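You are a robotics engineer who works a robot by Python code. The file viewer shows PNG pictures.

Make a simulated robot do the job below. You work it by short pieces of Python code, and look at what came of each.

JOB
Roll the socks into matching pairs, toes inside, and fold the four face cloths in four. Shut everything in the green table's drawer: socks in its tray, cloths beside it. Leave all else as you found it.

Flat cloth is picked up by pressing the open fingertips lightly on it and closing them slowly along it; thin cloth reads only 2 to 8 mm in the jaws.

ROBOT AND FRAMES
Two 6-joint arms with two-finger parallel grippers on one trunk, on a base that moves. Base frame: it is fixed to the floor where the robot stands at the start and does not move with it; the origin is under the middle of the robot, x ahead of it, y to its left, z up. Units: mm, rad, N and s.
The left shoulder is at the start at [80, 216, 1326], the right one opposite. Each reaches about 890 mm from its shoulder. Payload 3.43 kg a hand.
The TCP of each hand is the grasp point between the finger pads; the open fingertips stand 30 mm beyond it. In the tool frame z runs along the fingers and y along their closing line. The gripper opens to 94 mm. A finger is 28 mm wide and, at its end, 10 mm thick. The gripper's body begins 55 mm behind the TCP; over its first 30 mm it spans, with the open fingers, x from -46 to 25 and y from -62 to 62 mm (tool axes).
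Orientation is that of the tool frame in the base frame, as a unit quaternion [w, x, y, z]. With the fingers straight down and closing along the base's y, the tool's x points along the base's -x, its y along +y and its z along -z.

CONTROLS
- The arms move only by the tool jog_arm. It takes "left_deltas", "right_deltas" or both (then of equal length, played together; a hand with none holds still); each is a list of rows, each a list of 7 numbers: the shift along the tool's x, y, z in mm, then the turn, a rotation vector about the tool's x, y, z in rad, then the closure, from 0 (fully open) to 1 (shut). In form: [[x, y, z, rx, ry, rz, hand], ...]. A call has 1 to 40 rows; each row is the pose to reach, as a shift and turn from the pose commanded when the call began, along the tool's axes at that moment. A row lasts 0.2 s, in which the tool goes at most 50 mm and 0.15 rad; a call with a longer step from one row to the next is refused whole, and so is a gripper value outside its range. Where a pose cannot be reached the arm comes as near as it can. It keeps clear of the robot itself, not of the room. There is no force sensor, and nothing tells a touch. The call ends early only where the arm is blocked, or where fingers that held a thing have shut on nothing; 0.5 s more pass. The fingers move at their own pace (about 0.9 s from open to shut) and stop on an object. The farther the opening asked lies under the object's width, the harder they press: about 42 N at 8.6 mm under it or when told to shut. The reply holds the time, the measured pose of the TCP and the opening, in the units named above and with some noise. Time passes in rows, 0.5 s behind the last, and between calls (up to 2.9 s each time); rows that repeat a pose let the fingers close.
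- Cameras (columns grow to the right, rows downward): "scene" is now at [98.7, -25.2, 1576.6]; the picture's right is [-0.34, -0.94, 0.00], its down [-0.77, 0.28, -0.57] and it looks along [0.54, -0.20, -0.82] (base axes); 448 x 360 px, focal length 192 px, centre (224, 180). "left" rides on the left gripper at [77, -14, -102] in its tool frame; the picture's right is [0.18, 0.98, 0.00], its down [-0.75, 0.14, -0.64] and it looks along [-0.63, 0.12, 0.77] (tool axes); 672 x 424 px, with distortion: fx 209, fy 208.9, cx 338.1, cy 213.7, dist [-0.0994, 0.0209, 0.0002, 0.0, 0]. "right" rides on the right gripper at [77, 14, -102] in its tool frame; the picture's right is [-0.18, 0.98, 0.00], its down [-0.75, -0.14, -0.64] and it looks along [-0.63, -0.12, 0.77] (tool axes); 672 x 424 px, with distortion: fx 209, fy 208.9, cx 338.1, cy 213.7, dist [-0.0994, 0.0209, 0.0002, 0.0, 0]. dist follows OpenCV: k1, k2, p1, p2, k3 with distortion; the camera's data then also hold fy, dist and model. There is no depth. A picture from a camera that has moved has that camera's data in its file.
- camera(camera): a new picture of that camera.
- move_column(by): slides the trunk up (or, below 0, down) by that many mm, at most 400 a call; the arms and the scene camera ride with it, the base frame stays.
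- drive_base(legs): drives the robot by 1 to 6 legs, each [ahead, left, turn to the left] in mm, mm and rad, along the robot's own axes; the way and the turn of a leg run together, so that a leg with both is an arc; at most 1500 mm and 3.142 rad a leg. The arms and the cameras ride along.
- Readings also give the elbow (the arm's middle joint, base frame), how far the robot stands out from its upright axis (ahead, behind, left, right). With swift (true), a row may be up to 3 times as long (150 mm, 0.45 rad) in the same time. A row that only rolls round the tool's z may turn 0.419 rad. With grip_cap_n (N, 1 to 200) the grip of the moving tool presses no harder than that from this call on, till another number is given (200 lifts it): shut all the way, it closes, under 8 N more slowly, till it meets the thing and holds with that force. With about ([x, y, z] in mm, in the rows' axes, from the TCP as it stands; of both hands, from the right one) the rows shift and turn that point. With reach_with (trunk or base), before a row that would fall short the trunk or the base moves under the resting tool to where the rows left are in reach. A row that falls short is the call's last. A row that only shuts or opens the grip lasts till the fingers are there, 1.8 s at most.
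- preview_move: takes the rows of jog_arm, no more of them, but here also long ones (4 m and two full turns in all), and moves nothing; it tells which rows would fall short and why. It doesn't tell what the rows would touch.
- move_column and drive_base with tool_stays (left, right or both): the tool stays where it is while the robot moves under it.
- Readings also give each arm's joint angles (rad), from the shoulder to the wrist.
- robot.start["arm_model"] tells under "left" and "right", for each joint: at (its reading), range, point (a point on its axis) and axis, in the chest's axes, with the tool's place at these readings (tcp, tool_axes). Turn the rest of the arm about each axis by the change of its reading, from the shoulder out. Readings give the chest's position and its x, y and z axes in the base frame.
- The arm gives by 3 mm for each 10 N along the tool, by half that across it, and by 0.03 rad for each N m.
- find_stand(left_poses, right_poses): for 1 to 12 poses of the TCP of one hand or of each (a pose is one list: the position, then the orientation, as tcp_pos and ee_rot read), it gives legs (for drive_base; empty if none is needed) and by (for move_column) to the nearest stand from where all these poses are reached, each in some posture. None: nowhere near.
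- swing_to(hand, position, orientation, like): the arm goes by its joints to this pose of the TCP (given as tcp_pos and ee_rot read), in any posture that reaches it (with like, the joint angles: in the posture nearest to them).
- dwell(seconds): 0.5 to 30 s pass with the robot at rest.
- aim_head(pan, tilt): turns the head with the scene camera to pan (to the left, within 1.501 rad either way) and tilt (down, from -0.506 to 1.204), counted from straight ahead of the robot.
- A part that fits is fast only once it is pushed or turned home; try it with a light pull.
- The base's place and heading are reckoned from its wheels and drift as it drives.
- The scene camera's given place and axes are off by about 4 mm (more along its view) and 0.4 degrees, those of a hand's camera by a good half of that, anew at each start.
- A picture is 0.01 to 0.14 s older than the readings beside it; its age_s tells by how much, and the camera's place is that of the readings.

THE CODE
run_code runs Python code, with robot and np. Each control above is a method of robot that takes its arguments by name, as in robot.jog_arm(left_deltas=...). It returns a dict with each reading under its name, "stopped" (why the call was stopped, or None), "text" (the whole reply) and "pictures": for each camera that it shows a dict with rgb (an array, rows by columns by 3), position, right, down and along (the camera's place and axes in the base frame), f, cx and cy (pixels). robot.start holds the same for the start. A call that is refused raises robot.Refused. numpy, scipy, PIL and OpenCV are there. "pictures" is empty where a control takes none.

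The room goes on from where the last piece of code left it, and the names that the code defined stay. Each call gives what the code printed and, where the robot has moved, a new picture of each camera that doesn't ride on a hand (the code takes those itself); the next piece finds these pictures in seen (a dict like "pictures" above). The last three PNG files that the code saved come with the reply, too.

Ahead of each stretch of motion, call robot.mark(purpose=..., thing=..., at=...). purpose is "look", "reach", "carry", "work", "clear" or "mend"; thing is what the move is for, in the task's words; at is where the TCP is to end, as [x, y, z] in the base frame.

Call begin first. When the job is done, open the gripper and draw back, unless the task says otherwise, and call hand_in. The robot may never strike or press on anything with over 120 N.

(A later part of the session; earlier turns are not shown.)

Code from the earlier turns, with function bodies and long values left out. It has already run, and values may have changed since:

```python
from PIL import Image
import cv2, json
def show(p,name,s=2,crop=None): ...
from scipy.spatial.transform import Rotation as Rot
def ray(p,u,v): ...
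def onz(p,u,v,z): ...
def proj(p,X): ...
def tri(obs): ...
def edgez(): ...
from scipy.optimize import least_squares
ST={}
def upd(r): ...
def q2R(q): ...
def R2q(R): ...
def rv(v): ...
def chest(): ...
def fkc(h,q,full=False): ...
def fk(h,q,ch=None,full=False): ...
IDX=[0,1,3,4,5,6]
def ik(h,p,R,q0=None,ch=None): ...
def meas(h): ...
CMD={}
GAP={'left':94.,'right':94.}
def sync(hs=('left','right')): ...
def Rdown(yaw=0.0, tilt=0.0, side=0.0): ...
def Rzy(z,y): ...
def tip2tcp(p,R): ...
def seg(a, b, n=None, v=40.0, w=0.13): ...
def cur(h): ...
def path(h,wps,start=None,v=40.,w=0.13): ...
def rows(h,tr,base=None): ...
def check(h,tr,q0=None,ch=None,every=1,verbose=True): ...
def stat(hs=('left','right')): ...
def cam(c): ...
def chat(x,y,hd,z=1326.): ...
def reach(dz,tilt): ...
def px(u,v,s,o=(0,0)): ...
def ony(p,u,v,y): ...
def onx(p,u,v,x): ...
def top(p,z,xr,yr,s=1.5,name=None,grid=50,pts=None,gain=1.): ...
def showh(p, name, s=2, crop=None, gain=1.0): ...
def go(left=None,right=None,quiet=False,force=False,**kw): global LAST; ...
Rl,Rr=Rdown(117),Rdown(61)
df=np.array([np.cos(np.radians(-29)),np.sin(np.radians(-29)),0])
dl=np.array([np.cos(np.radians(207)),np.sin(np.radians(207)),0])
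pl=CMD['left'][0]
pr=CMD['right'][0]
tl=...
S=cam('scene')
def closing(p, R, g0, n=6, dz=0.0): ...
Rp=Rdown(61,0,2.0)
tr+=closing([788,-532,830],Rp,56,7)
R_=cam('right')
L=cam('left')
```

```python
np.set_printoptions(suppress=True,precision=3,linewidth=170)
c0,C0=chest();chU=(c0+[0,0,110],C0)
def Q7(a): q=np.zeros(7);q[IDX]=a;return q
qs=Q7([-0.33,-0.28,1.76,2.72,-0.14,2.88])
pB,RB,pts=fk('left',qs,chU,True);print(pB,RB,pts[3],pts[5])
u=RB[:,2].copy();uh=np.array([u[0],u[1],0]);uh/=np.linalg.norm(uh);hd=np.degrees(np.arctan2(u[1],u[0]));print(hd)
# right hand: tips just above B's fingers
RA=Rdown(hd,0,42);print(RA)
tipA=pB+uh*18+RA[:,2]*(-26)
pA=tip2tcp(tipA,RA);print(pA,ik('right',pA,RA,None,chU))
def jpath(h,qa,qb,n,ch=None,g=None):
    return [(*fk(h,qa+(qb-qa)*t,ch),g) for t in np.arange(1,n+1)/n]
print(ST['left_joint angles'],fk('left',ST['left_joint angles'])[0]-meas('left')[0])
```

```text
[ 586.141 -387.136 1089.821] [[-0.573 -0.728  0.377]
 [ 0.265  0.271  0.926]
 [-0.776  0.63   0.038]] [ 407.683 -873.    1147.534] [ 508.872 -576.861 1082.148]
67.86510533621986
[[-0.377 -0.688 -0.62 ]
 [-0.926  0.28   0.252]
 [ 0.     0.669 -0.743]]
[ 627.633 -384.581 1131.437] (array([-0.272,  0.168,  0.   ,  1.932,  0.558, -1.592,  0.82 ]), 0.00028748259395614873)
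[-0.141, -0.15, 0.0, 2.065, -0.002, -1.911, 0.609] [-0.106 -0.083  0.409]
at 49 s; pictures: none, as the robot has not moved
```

```python
def resample(tr,v=40,w=0.13):
    # tr dense list of (p,R,g) incl. start -> rows with bounded steps
    d=[0]
    for a,b in zip(tr[:-1],tr[1:]):
        d.append(d[-1]+max(np.linalg.norm(b[0]-a[0])/v,np.linalg.norm(Rot.from_matrix(a[1].T@b[1]).as_rotvec())/w))
    n=int(np.ceil(d[-1]));return [tr[min(len(tr)-1,int(np.searchsorted(d,d[-1]*k/n-1e-9)))] for k in range(1,n+1)]
def sm(t,a=0,b=1): x=np.clip((t-a)/(b-a),0,1);return x*x*(3-2*x)
qpre,e=ik('left',pB-u*95,RB,qs,chU);print(qpre,e)
def toSpindle(qa,qb,ch,g0):
    out=[]
    for t in np.linspace(0,1,400):
        s=np.array([sm(t,0,.7),sm(t,0,.6),0,sm(t,0,.6),sm(t,.4,1),sm(t,0,.6),sm(t,.0,.9)])
        out.append((*fk('left',qa+(qb-qa)*s,ch),g0+(94-g0)*t))
    return out
tl=resample(toSpindle(np.array(ST['left_joint angles']),qpre,chU,GAP['left']),45,0.3)
print(len(tl));print(np.array([t[0] for t in tl]).round())
Q,E=check('left',tl,ch=chU);print(Q[:,IDX])
```

```text
[-0.295 -0.53   0.     1.911  2.751 -0.245  2.844] 0.0002675623415671392
18
[[ 480. -497.  984.]
 [ 491. -481.  970.]
 [ 500. -472.  967.]
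 [ 509. -471.  971.]
 [ 520. -476.  979.]
 [ 532. -482.  986.]
 [ 541. -487.  993.]
 [ 548. -491.  998.]
 [ 556. -493. 1004.]
 [ 564. -494. 1011.]
 [ 571. -494. 1020.]
 [ 575. -494. 1029.]
 [ 577. -493. 1039.]
 [ 577. -490. 1050.]
 [ 575. -488. 1060.]
 [ 569. -484. 1070.]
 [ 562. -480. 1079.]
 [ 550. -475. 1086.]]
left n 18 maxerr 0.0 at 17 min [-0.29 -0.53  1.91 -0.   -1.58  0.82] max [-0.16 -0.23  2.03  2.75 -0.24  2.84] end [-0.29 -0.53  1.91  2.75 -0.24  2.84] maxstep 0.31
[[-0.164 -0.226  2.034 -0.002 -1.576  0.825]
 [-0.188 -0.298  2.005 -0.002 -1.261  1.047]
 [-0.21  -0.364  1.978 -0.002 -0.971  1.276]
 [-0.232 -0.426  1.953 -0.002 -0.701  1.517]
 [-0.25  -0.471  1.935  0.055 -0.502  1.731]
 [-0.263 -0.5    1.923  0.188 -0.377  1.898]
 [-0.273 -0.517  1.916  0.348 -0.301  2.035]
 [-0.28  -0.526  1.912  0.516 -0.26   2.15 ]
 [-0.286 -0.53   1.911  0.706 -0.245  2.261]
 [-0.29  -0.53   1.911  0.895 -0.245  2.358]
 [-0.293 -0.53   1.911  1.112 -0.245  2.457]
 [-0.295 -0.53   1.911  1.317 -0.245  2.54 ]
 [-0.295 -0.53   1.911  1.524 -0.245  2.616]
 [-0.295 -0.53   1.911  1.745 -0.245  2.687]
 [-0.295 -0.53   1.911  1.972 -0.245  2.751]
 [-0.295 -0.53   1.911  2.211 -0.245  2.805]
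 [-0.295 -0.53   1.911  2.463 -0.245  2.84 ]
 [-0.295 -0.53   1.911  2.751 -0.245  2.844]]
at 49 s; pictures: none, as the robot has not moved
```

```python
robot.mark(purpose='carry',thing='red pair, hung by the toes for rolling',at=[float(x) for x in pA])
r=upd(robot.move_column(by=110));sync();stat()
tl=resample(toSpindle(np.array(ST['left_joint angles']),qpre,None,GAP['left']),45,0.27)
tr=path('right',[(pA,RA,0,len(tl))])
go(tl,tr,swift=True)
print(LAST['text'])
L=cam('left');R_=cam('right');S=cam('scene');showh(L,'l');showh(R_,'r');show(S,'s',6,(130,110,320,270))
```

```text
left [ 470.2 -519.4 1009. ] err [0. 0. 0.] rot 0.000 gap 45.3 q [-0.143 -0.15   2.063 -0.002 -1.911  0.611]
right [ 788.8 -531.   939.9] err [0. 0. 0.] rot 0.000 gap 5.7 q [-0.229 -0.201  1.892  0.03  -1.667  0.74 ]
t 50.9 chest [644.7, -890.7, 1506.0]
left [ 550.1 -474.3 1086.3] err [-0.5  0.1  0.4] rot 0.007 gap 93.9 q [-0.3   -0.531  1.915  2.789 -0.237  2.812]
right [ 626.1 -385.  1131.2] err [-1.5 -0.4 -0.2] rot 0.006 gap 5.7 q [-0.278  0.169  1.934  0.555 -1.597  0.824]
t 56.3 chest [644.4, -890.7, 1506.0]
time: 56.3
left_tcp_pos: [550.1, -474.3, 1086.3]
left_ee_rot: [0.428, -0.176, 0.672, 0.578]
left_finger_gap: 93.9
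left_joint angles: [-0.3, -0.531, 0.0, 1.915, 2.789, -0.237, 2.812]
left_elbow: [384.0, -956.0, 1175.0]
right_tcp_pos: [626.1, -385.0, 1131.2]
right_ee_rot: [-0.2, -0.523, 0.774, 0.295]
right_finger_gap: 5.7
right_joint angles: [-0.278, 0.169, 0.0, 1.934, 0.555, -1.597, 0.824]
right_elbow: [833.0, -717.0, 1155.0]
left joints allow a turn about the tool's z of: [5.934, -0.175]
right joints allow a turn about the tool's z of: [2.094, -3.84]
trunk travel left (down, up): [-837.0, 3.0]
robot x, y, heading: [645.3, -893.7, 1.57]
stands out: [540.0, 410.0, 320.0, 340.0]
chest position: [644.4, -890.7, 1506.0]
chest axes: [[-0.0009, 1.0, -0.0003], [-1.0, -0.0009, -0.0002], [-0.0002, 0.0003, 1.0]]
head pan, tilt: [0.0, 1.052]
at 57 s; pictures: scene, l.png, r.png, s.png
```

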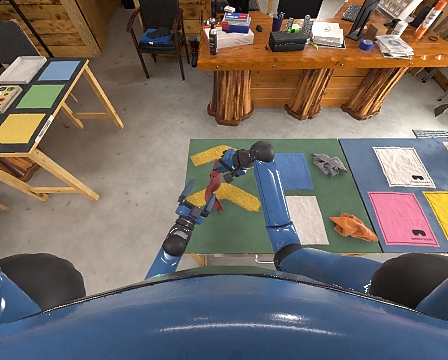

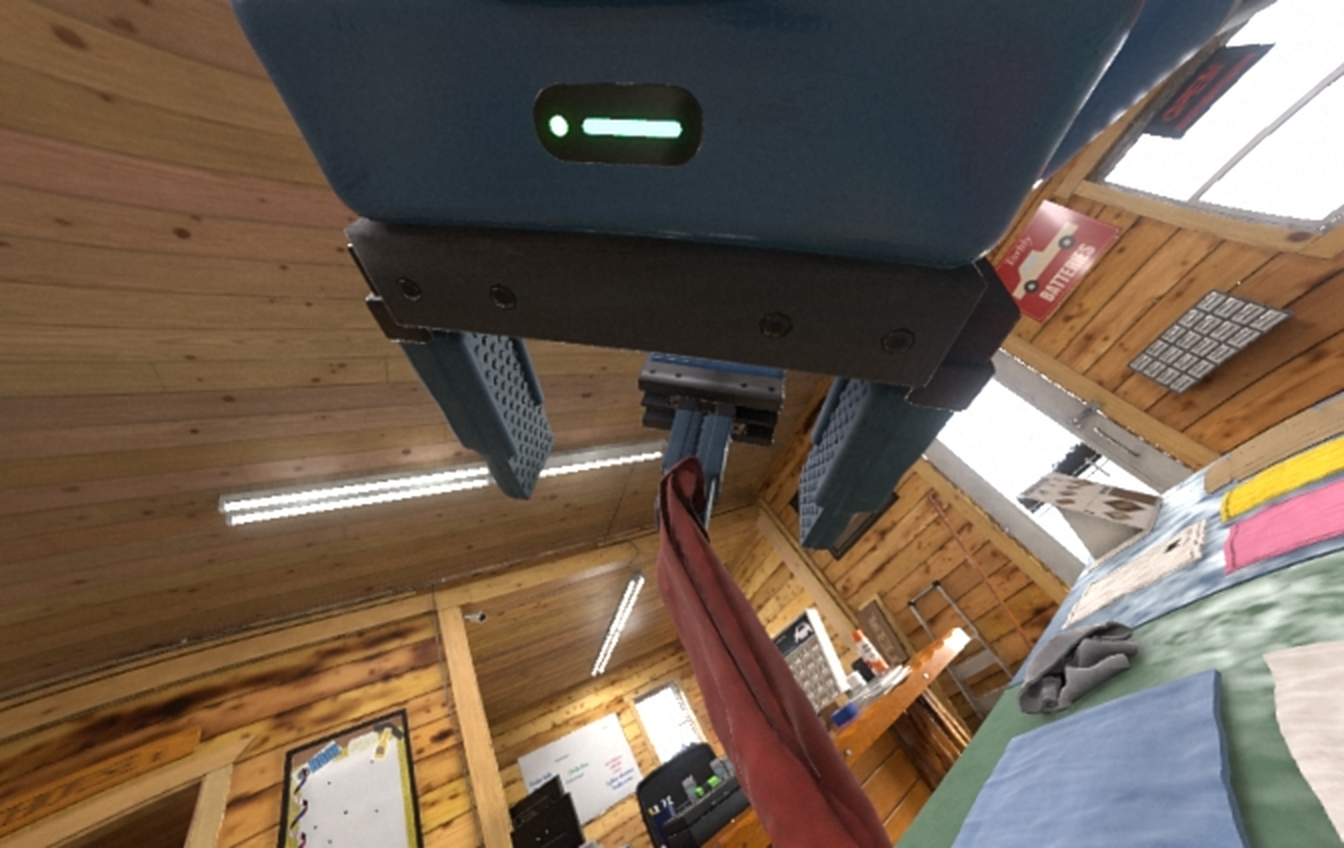

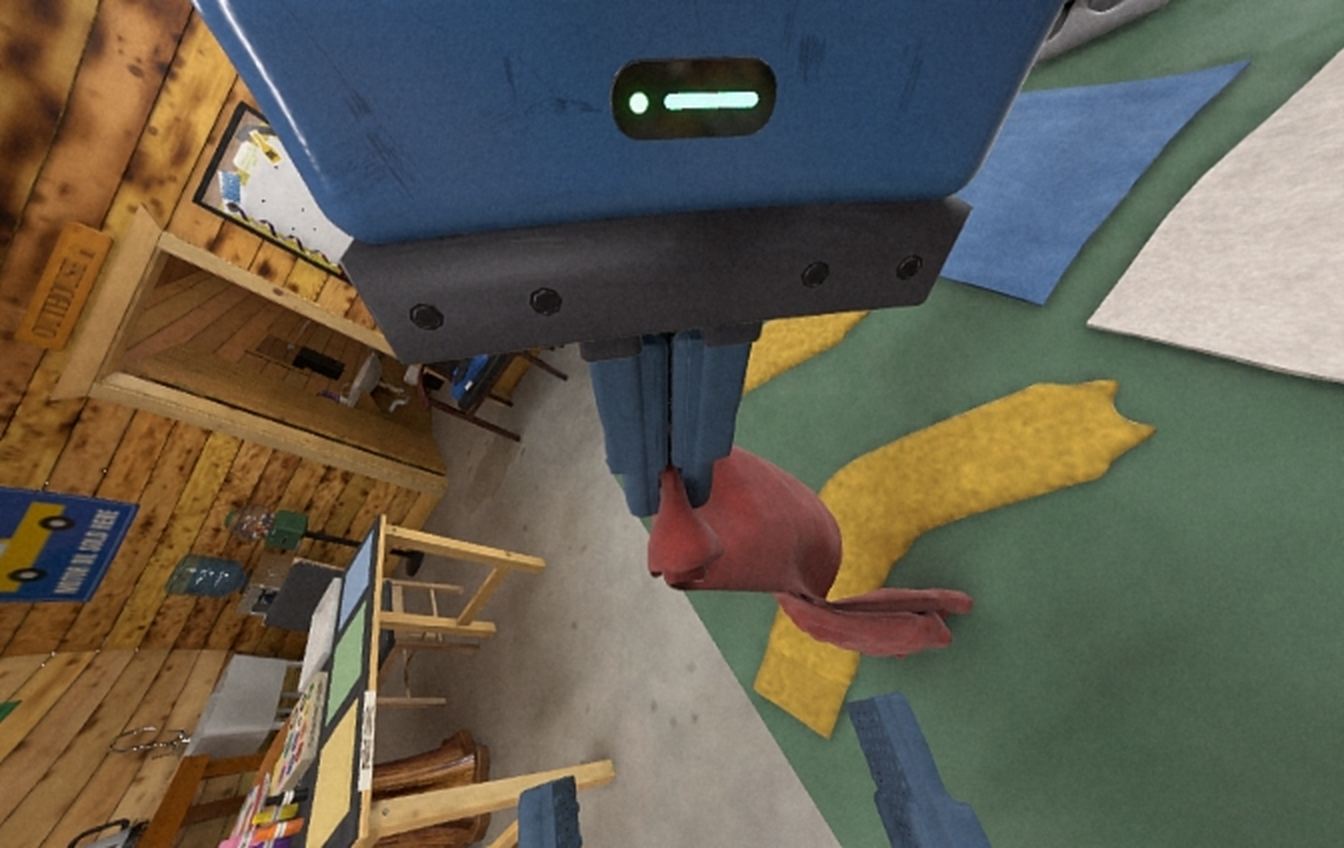

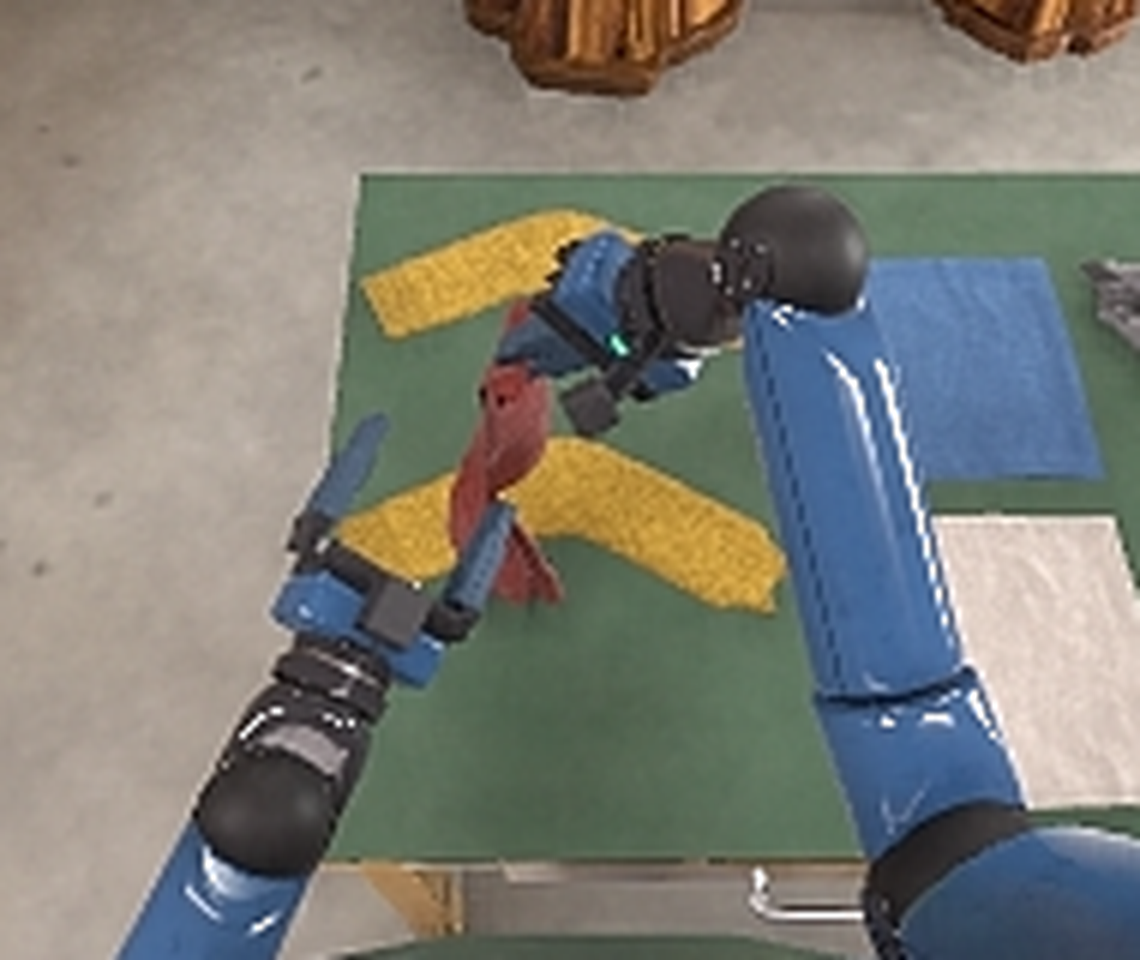

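```python
def draw(p,name,pts,s=3,crop=None,rot=True,cols=None):
    im=Image.fromarray(p['rgb']);o=(0,0)
    if crop: im=im.crop(crop);o=crop[:2]
    im=np.array(im.resize((int(im.width*s),int(im.height*s)),Image.LANCZOS))
    for k,q in enumerate(pts):
        uv=proj(p,np.atleast_2d(q));uv=(uv-o+.5)*s
        col=[(0,255,255),(255,0,255),(0,255,0),(255,255,0),(255,255,255)][k%5]
        for a in uv: cv2.circle(im,(int(a[0]),int(a[1])),2,col,-1)
    im=Image.fromarray(im)
    if rot: im=im.rotate(180)
    im.save(name+'.png')
L=cam('left');R_=cam('right');S=cam('scene')
ax=np.array([pB+u*t for t in range(-50,71,10)])
draw(L,'l',[ax,pB+u*30],5,(230,0,430,240));draw(R_,'r',[ax,pB+u*30],5,(170,40,400,240));draw(S,'s',[ax,pB+u*30],12,(175,145,255,225),False)
```

```text
at 57 s; pictures: l.png, r.png, s.png
```

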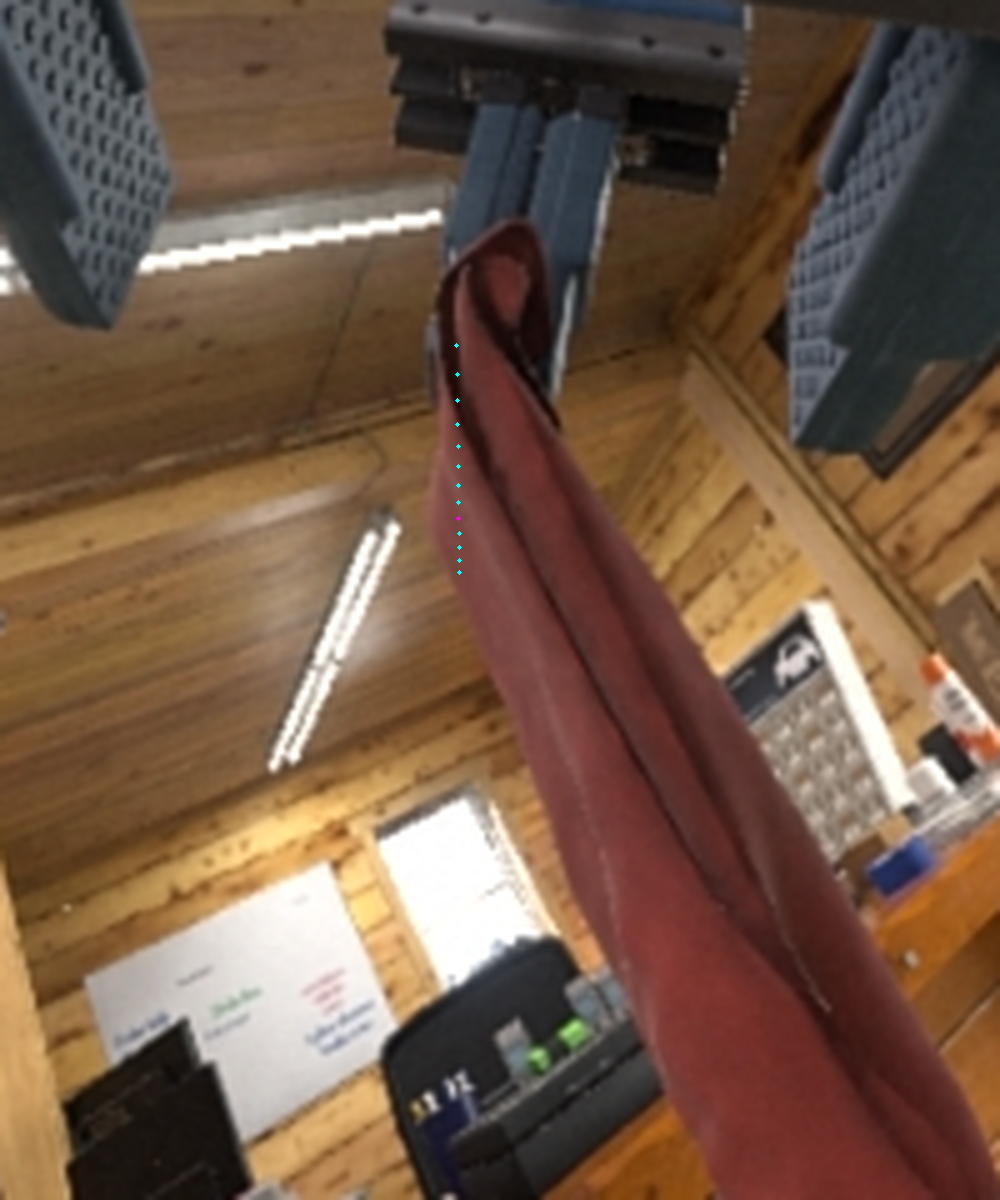

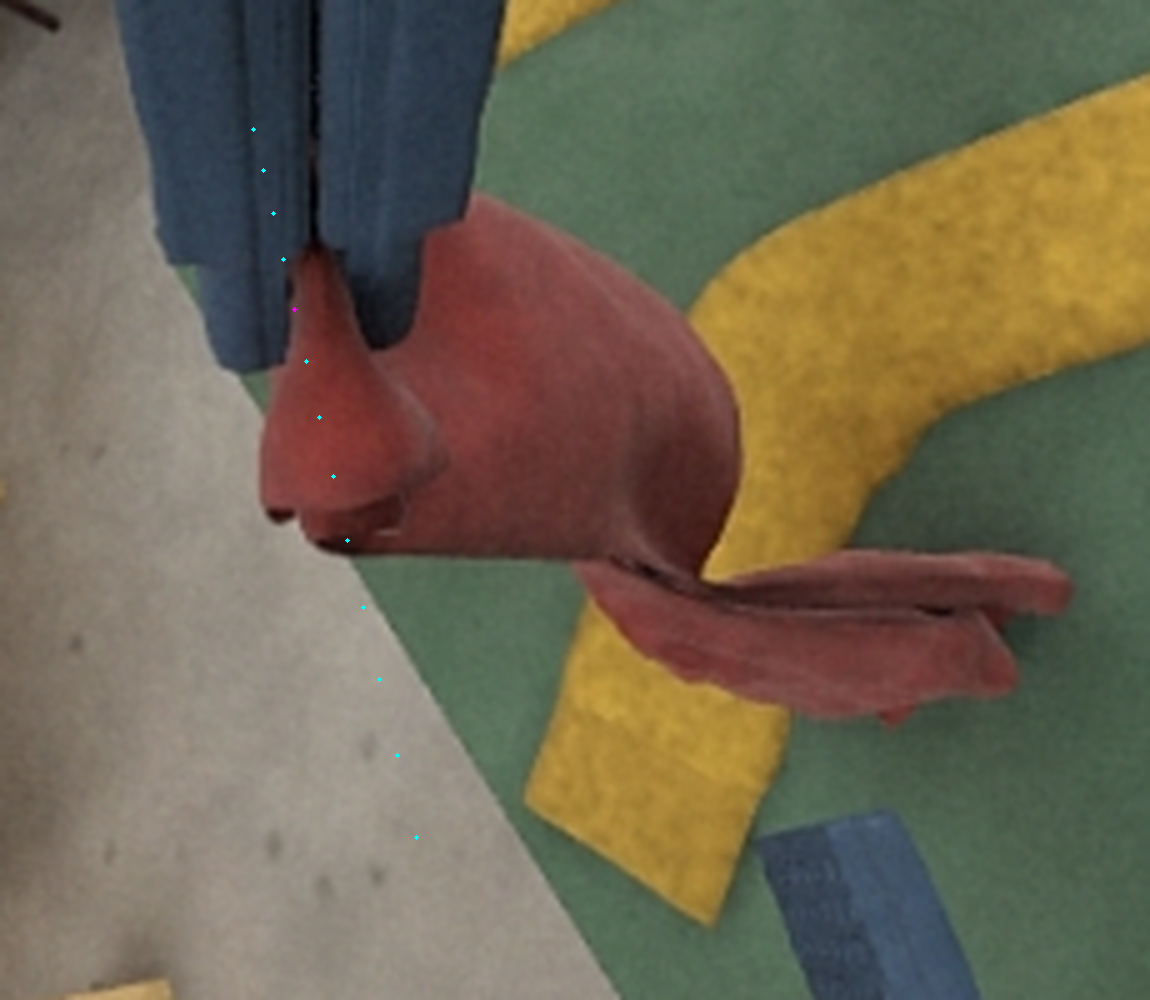

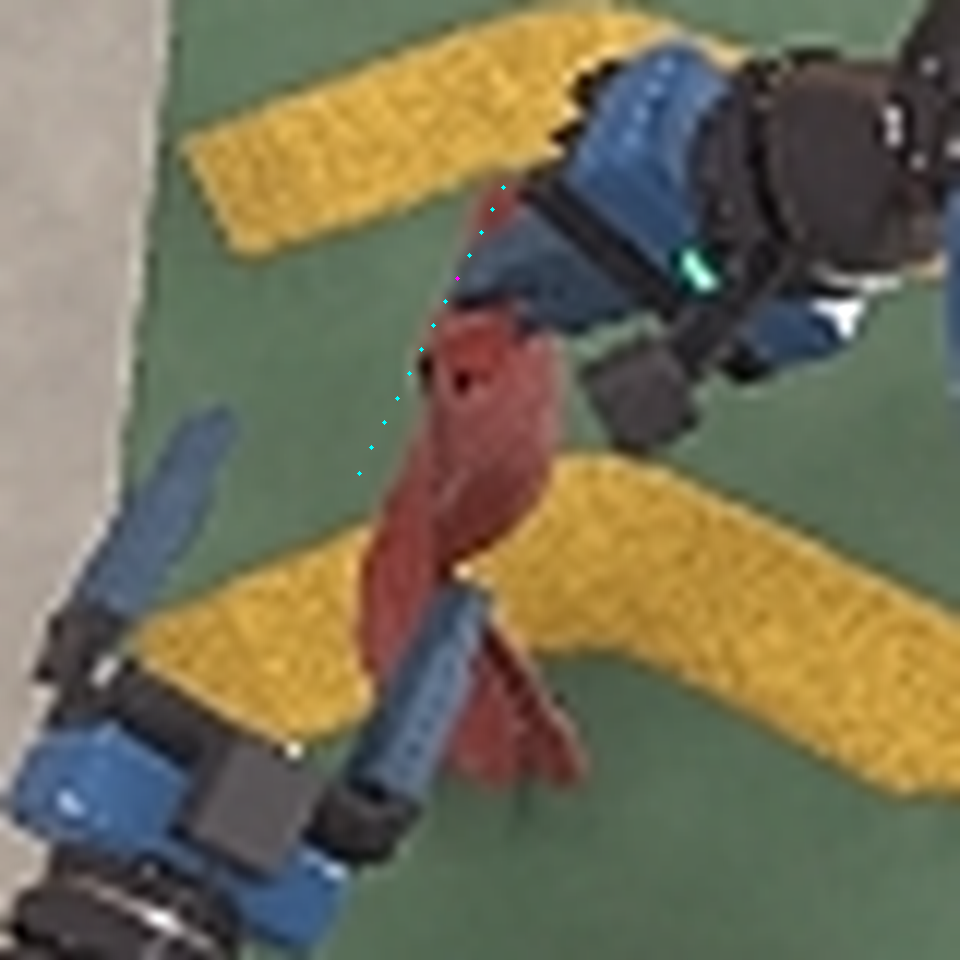

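```python
rgt=np.cross(uh,[0,0,1.])
pB2=pB+u*10+rgt*5
robot.mark(purpose='reach',thing='toes of the red pair, crosswise',at=[float(x) for x in pB2])
tl=path('left',[(pB+u*-30+rgt*10,RB,85,2),(pB+u*8+rgt*10,RB,70,2),(pB2,RB,20,3),(pB2,RB,0,1)])
go(left=tl)
L=cam('left');showh(L,'l',4,(200,0,480,240))
if ST['left_finger_gap']>1.0:
    robot.mark(purpose='clear',thing='toes of the red pair',at=[float(x) for x in pA-RA[:,2]*130])
    tr=path('right',[(pA-RA[:,2]*2,None,26,1),(pA-RA[:,2]*10,None,34,2),(pA-RA[:,2]*50,None,50,2),(pA-RA[:,2]*110+rgt*30+[0,0,-25],None,94,3)])
    go(right=tr)
R_=cam('right');S=cam('scene');showh(R_,'r');show(S,'s',10,(165,130,275,230))
```

```text
left n 8 maxerr 2.3 at 1 min [-0.36 -0.45  1.74  2.86 -0.19  2.74] max [-0.34 -0.26  1.87  2.86 -0.12  2.74] end [-0.35 -0.26  1.74  2.86 -0.13  2.74] maxstep 0.08
Traceback (most recent call last):
  File "code26", line 6, in <module>
    go(left=tl)
    ~~^^^^^^^^^
  File "code19", line 11, in go
    check(h,t);raise Exception('not reachable: '+h)
               ^^^^^^^^^^^^^^^^^^^^^^^^^^^^^^^^^^^^
Exception: not reachable: left
at 57 s; pictures: none, as the robot has not moved
```

```python
def ikpos(h,p,w,q0,ch=None):
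    q=np.array(q0,float);q[4:]=w
    def f(x): q[[0,1,3]]=x;return fk(h,q,ch)[0]-p
    s=least_squares(f,q[[0,1,3]].copy());q[[0,1,3]]=s.x;return q.copy()
q0=np.array(ST['left_joint angles']);tl=[]
for p,w,g in [(pB-u*62+rgt*5,[2.76,-.23,2.83],90),(pB-u*28+rgt*10,[2.74,-.21,2.85],84),(pB-u*5+rgt*10,[2.72,-.19,2.87],76),(pB+u*8+rgt*10,[2.72,-.18,2.87],66),(pB+u*10+rgt*8,[2.72,-.18,2.87],45),(pB+u*10+rgt*6,[2.72,-.18,2.87],22),(pB+u*10+rgt*4,[2.72,-.18,2.87],0),(pB+u*10+rgt*4,[2.72,-.18,2.87],0)]:
    q0=ikpos('left',p,w,q0);tl.append((*fk('left',q0),g))
print(tl[-1][1],q0)
go(left=tl)
L=cam('left');showh(L,'l',4,(200,0,480,240))
if ST['left_finger_gap']>1.0:
    robot.mark(purpose='clear',thing='toes of the red pair',at=[float(x) for x in pA-RA[:,2]*110])
    tr=path('right',[(pA-RA[:,2]*2,None,26,1),(pA-RA[:,2]*10,None,34,2),(pA-RA[:,2]*50,None,50,2),(pA-RA[:,2]*110+rgt*30+[0,0,-25],None,94,3)])
    go(right=tr)
R_=cam('right');S=cam('scene');showh(R_,'r');show(S,'s',10,(165,130,275,230))
```

```text
[[-0.567 -0.724  0.394]
 [ 0.297  0.267  0.917]
 [-0.769  0.636  0.064]] [-0.333 -0.251  0.     1.722  2.72  -0.18   2.87 ]
left [ 593.3 -378.8 1092. ] err [-0.3  0.6  1.8] rot 0.006 gap 9.0 q [-0.332 -0.251  1.724  2.728 -0.18   2.862]
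t 59.0 chest [644.6, -891.0, 1506.0]
right [ 722.4 -424.1 1188.1] err [-1.2 -0.5 -0.1] rot 0.002 gap 93.6 q [-0.03   0.113  2.21   0.702 -1.885  0.791]
t 62.3 chest [644.4, -890.7, 1506.0]
at 62 s; pictures: scene, l.png, r.png, s.png
```

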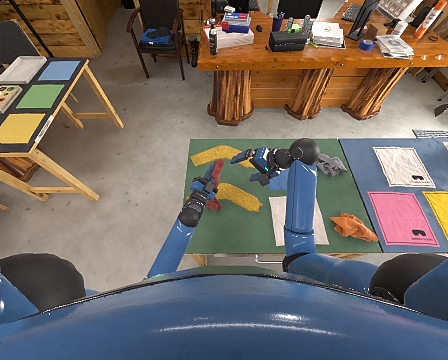

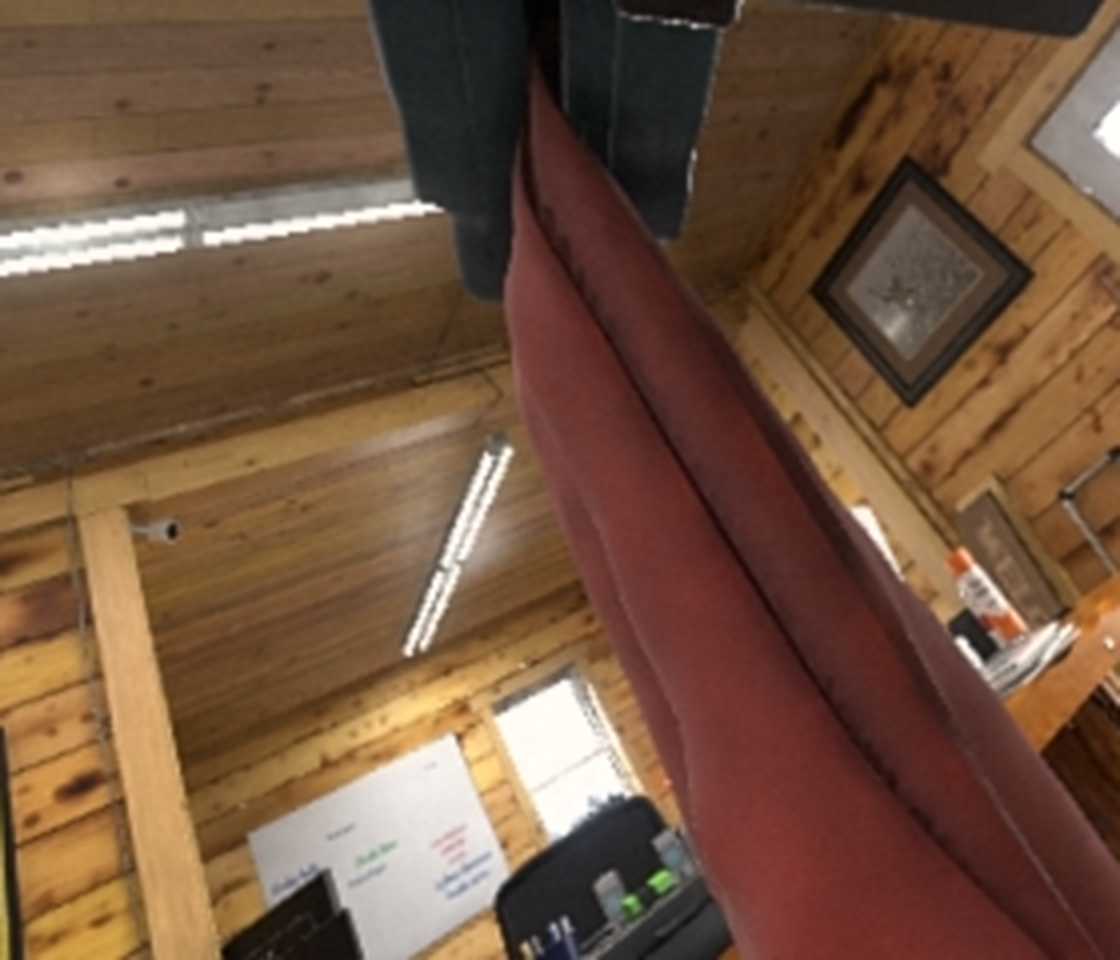

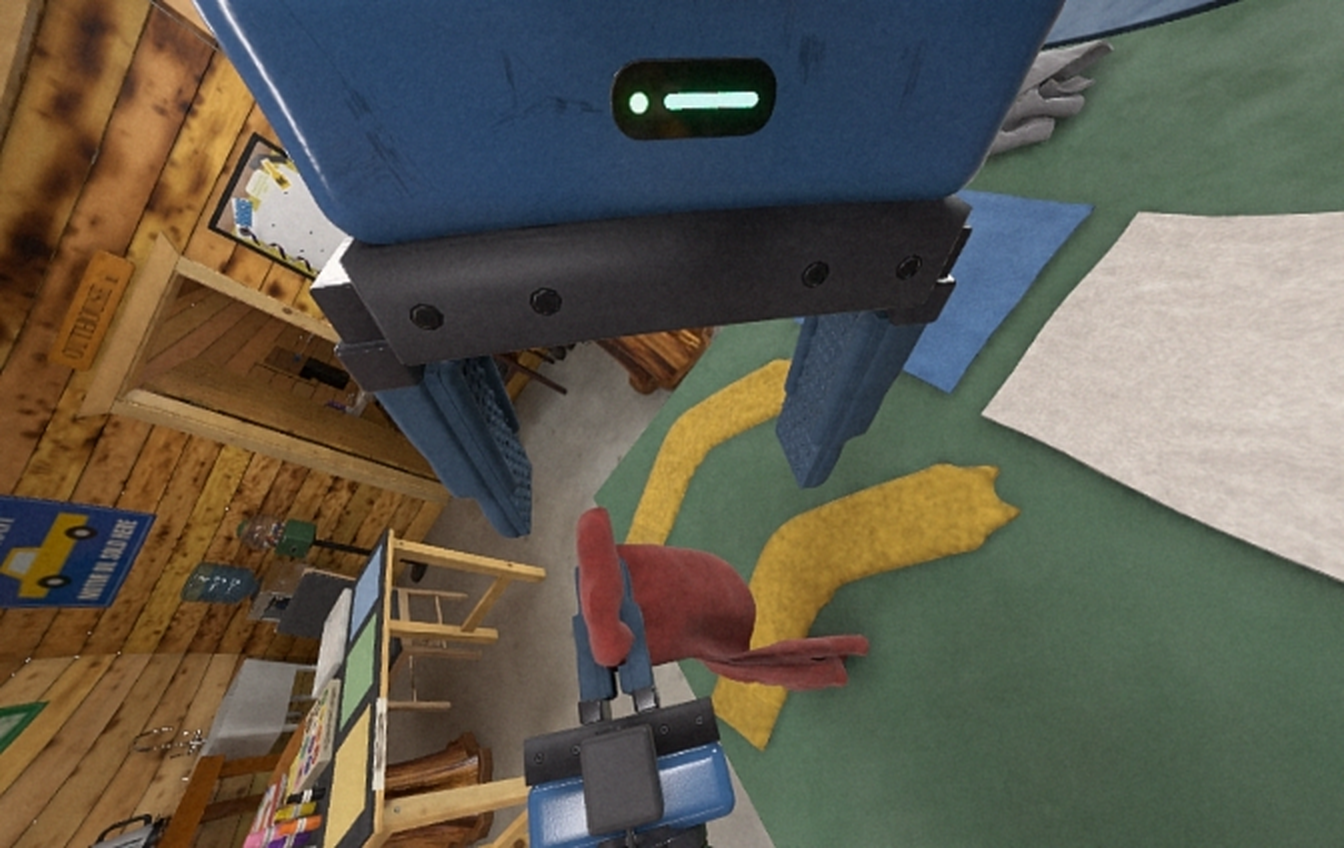

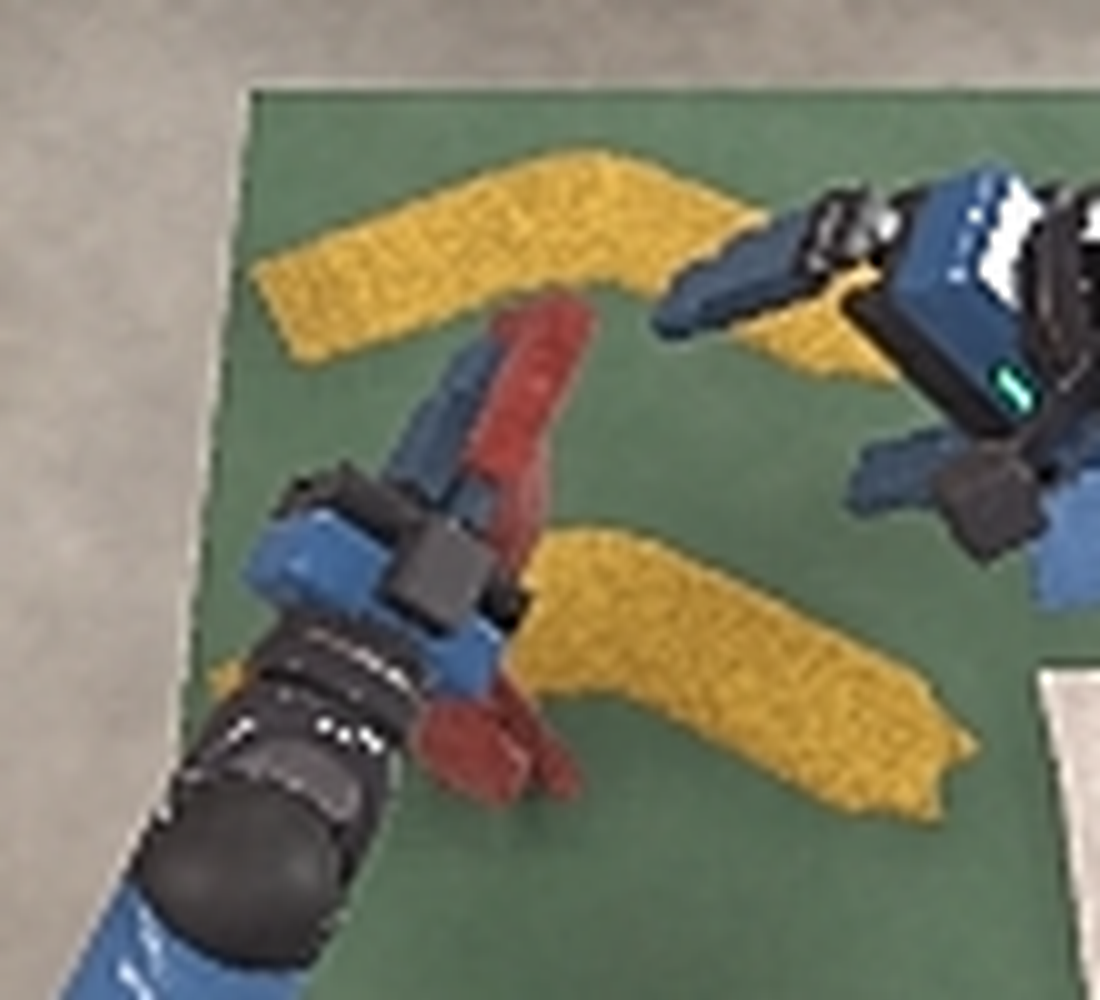

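```python
def spin(h,q5,q7,pend=None,q6=None,step=0.24):
    q0=np.array(ST[h+'_joint angles']);w0=q0[4:].copy();w1=np.array([q5,w0[1] if q6 is None else q6,q7])
    p0=CMD[h][0];pend=p0 if pend is None else np.array(pend,float)
    n=int(np.ceil((abs(w1[0]-w0[0])+abs(w1[2]-w0[2]))/step));out=[]
    for t in np.arange(1,n+1)/n:
        q0=ikpos(h,p0+(pend-p0)*t,w0+(w1-w0)*t,q0);out.append((*fk(h,q0),GAP[h]))
    return out
robot.mark(purpose='work',thing='roll the red pair from the toes',at=[float(x) for x in CMD['left'][0]])
tl=spin('left',0.9,0.9)
print(len(tl),[round(float(np.degrees(np.arcsin(t[1][2,2])))) for t in tl])
go(left=tl,swift=True)
L=cam('left');R_=cam('right');S=cam('scene');showh(R_,'r',4,(200,0,480,240));show(S,'s',10,(165,130,275,230));showh(L,'l')
```

```text
16 [3, 3, 3, 2, 1, 1, 0, -1, -1, -2, -3, -3, -4, -5, -5, -6]
left [ 592.4 -379.5 1090.8] err [-1.2 -0.1  0.6] rot 0.003 gap 8.7 q [-0.302 -0.265  1.845  0.883 -0.18   0.916]
t 66.0 chest [644.7, -890.9, 1506.0]
at 67 s; pictures: scene, r.png, s.png, l.png
```

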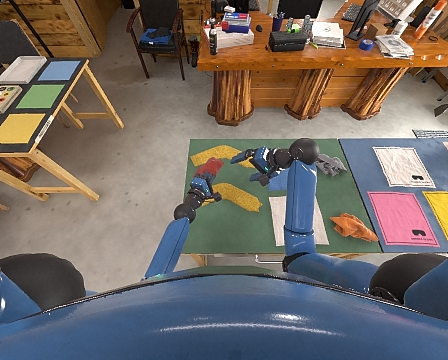

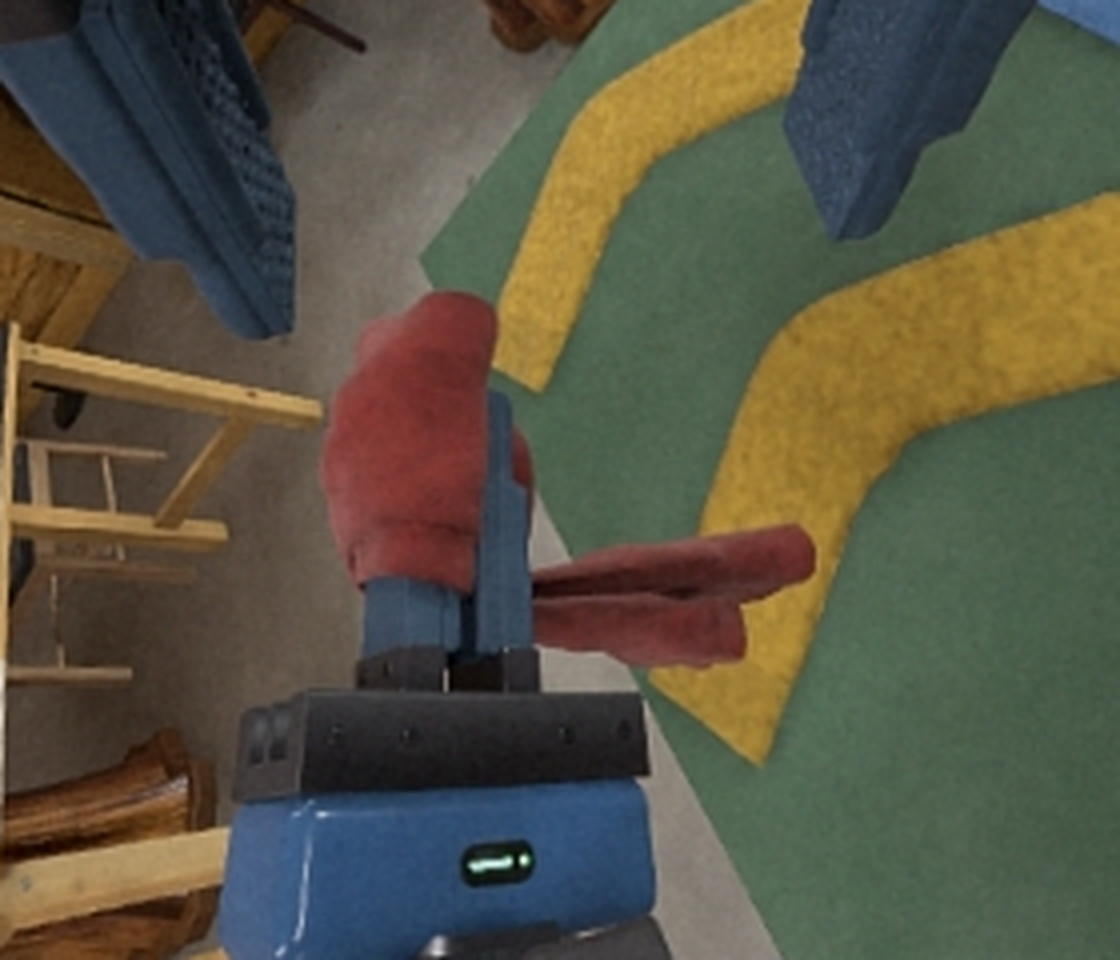

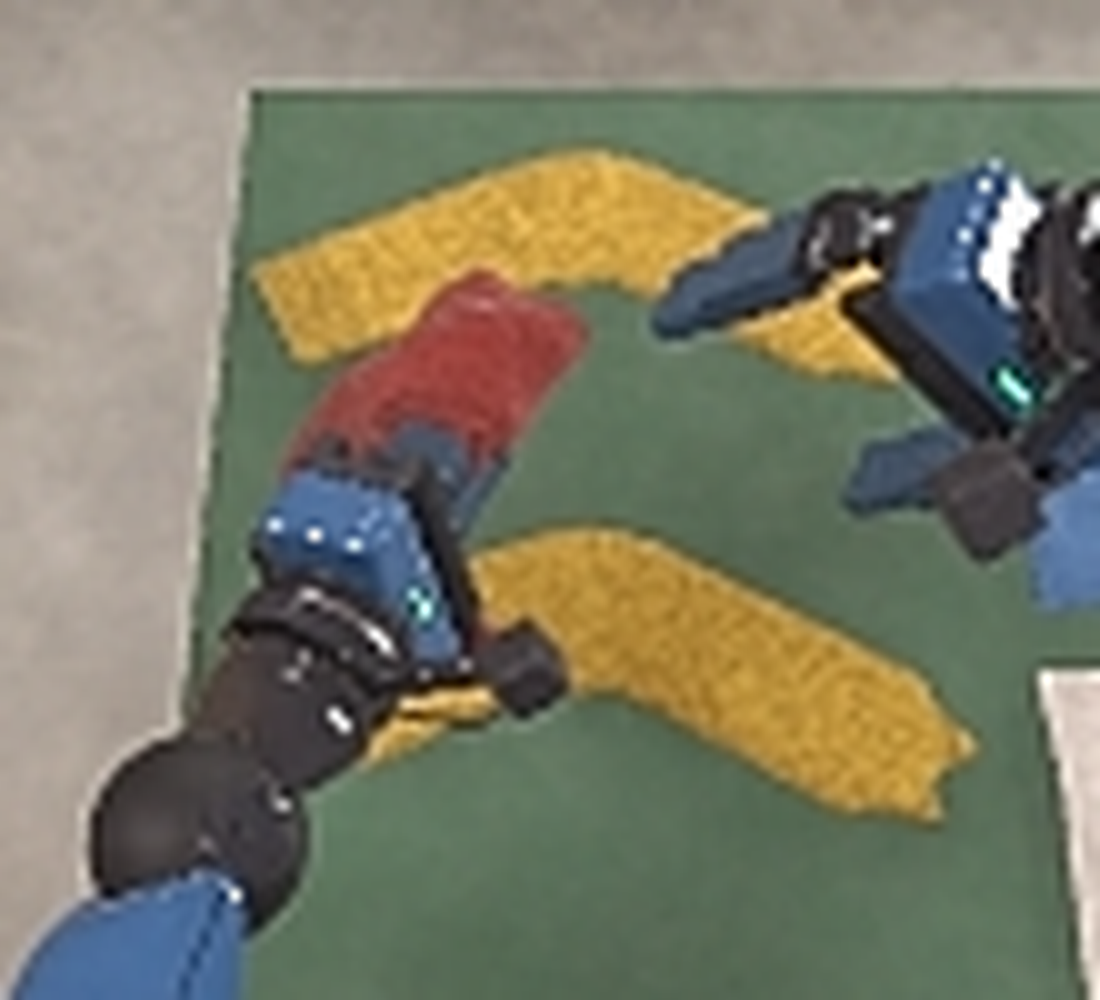

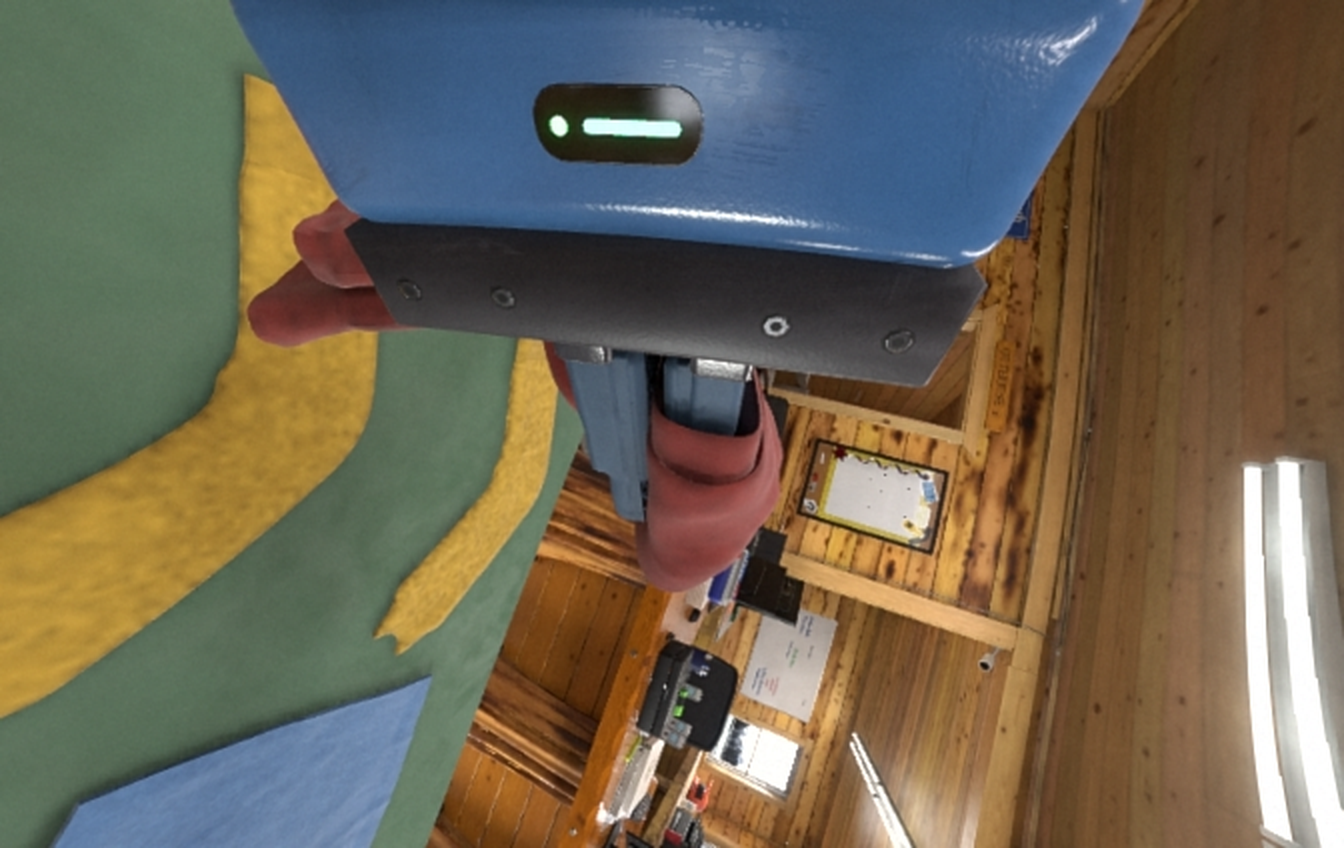

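```python
def spin2(h,wps,step=0.24):
    q0=np.array(ST[h+'_joint angles']);p0=CMD[h][0].copy();out=[]
    for w1,p1 in wps:
        w0=q0[4:].copy();w1=np.array(w1,float);p1=p0 if p1 is None else np.array(p1,float)
        n=int(np.ceil(max((abs(w1[0]-w0[0])+abs(w1[2]-w0[2]))/step,abs(w1[1]-w0[1])/0.08,np.linalg.norm(p1-p0)/35)))
        for t in np.arange(1,n+1)/n:
            q0=ikpos(h,p0+(p1-p0)*t,w0+(w1-w0)*t,q0);out.append((*fk(h,q0),GAP[h]))
        p0=p1
    print('pitch',[round(float(np.degrees(np.arcsin(t[1][2,2])))) for t in out],'yaw',[round(float(np.degrees(np.arctan2(t[1][1,2],t[1][0,2])))) for t in out],q0)
    return out
p=CMD['left'][0]
tl=spin2('left',[([0.1,-0.55,1.2],p+[0,0,-55]),([0,-0.55,-0.5],p+[0,0,-65])])
tr=path('right',[(CMD['right'][0]+[5,-5,-85],None,None,len(tl))])
go(tl,tr,swift=True)
L=cam('left');R_=cam('right');S=cam('scene');showh(R_,'r',4,(200,0,480,240));show(S,'s',10,(165,130,275,230));showh(L,'l')
```

```text
pitch [-10, -14, -19, -23, -27, -27, -28, -28, -28, -28, -28, -28, -29] yaw [64, 63, 64, 65, 67, 67, 68, 68, 68, 68, 69, 69, 69] [-0.365 -0.203  0.     1.826  0.    -0.55  -0.5  ]
left [ 592.7 -378.9 1026.3] err [-0.9  0.5  1.1] rot 0.008 gap 8.7 q [-0.365 -0.204  1.829 -0.007 -0.552 -0.487]
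right [ 727.8 -429.2 1102.7] err [-0.8 -0.6 -0.5] rot 0.002 gap 93.6 q [-0.014 -0.017  2.063  0.67  -1.677  0.6  ]
t 69.6 chest [644.7, -890.8, 1506.0]
at 72 s; pictures: scene, r.png, s.png, l.png
```

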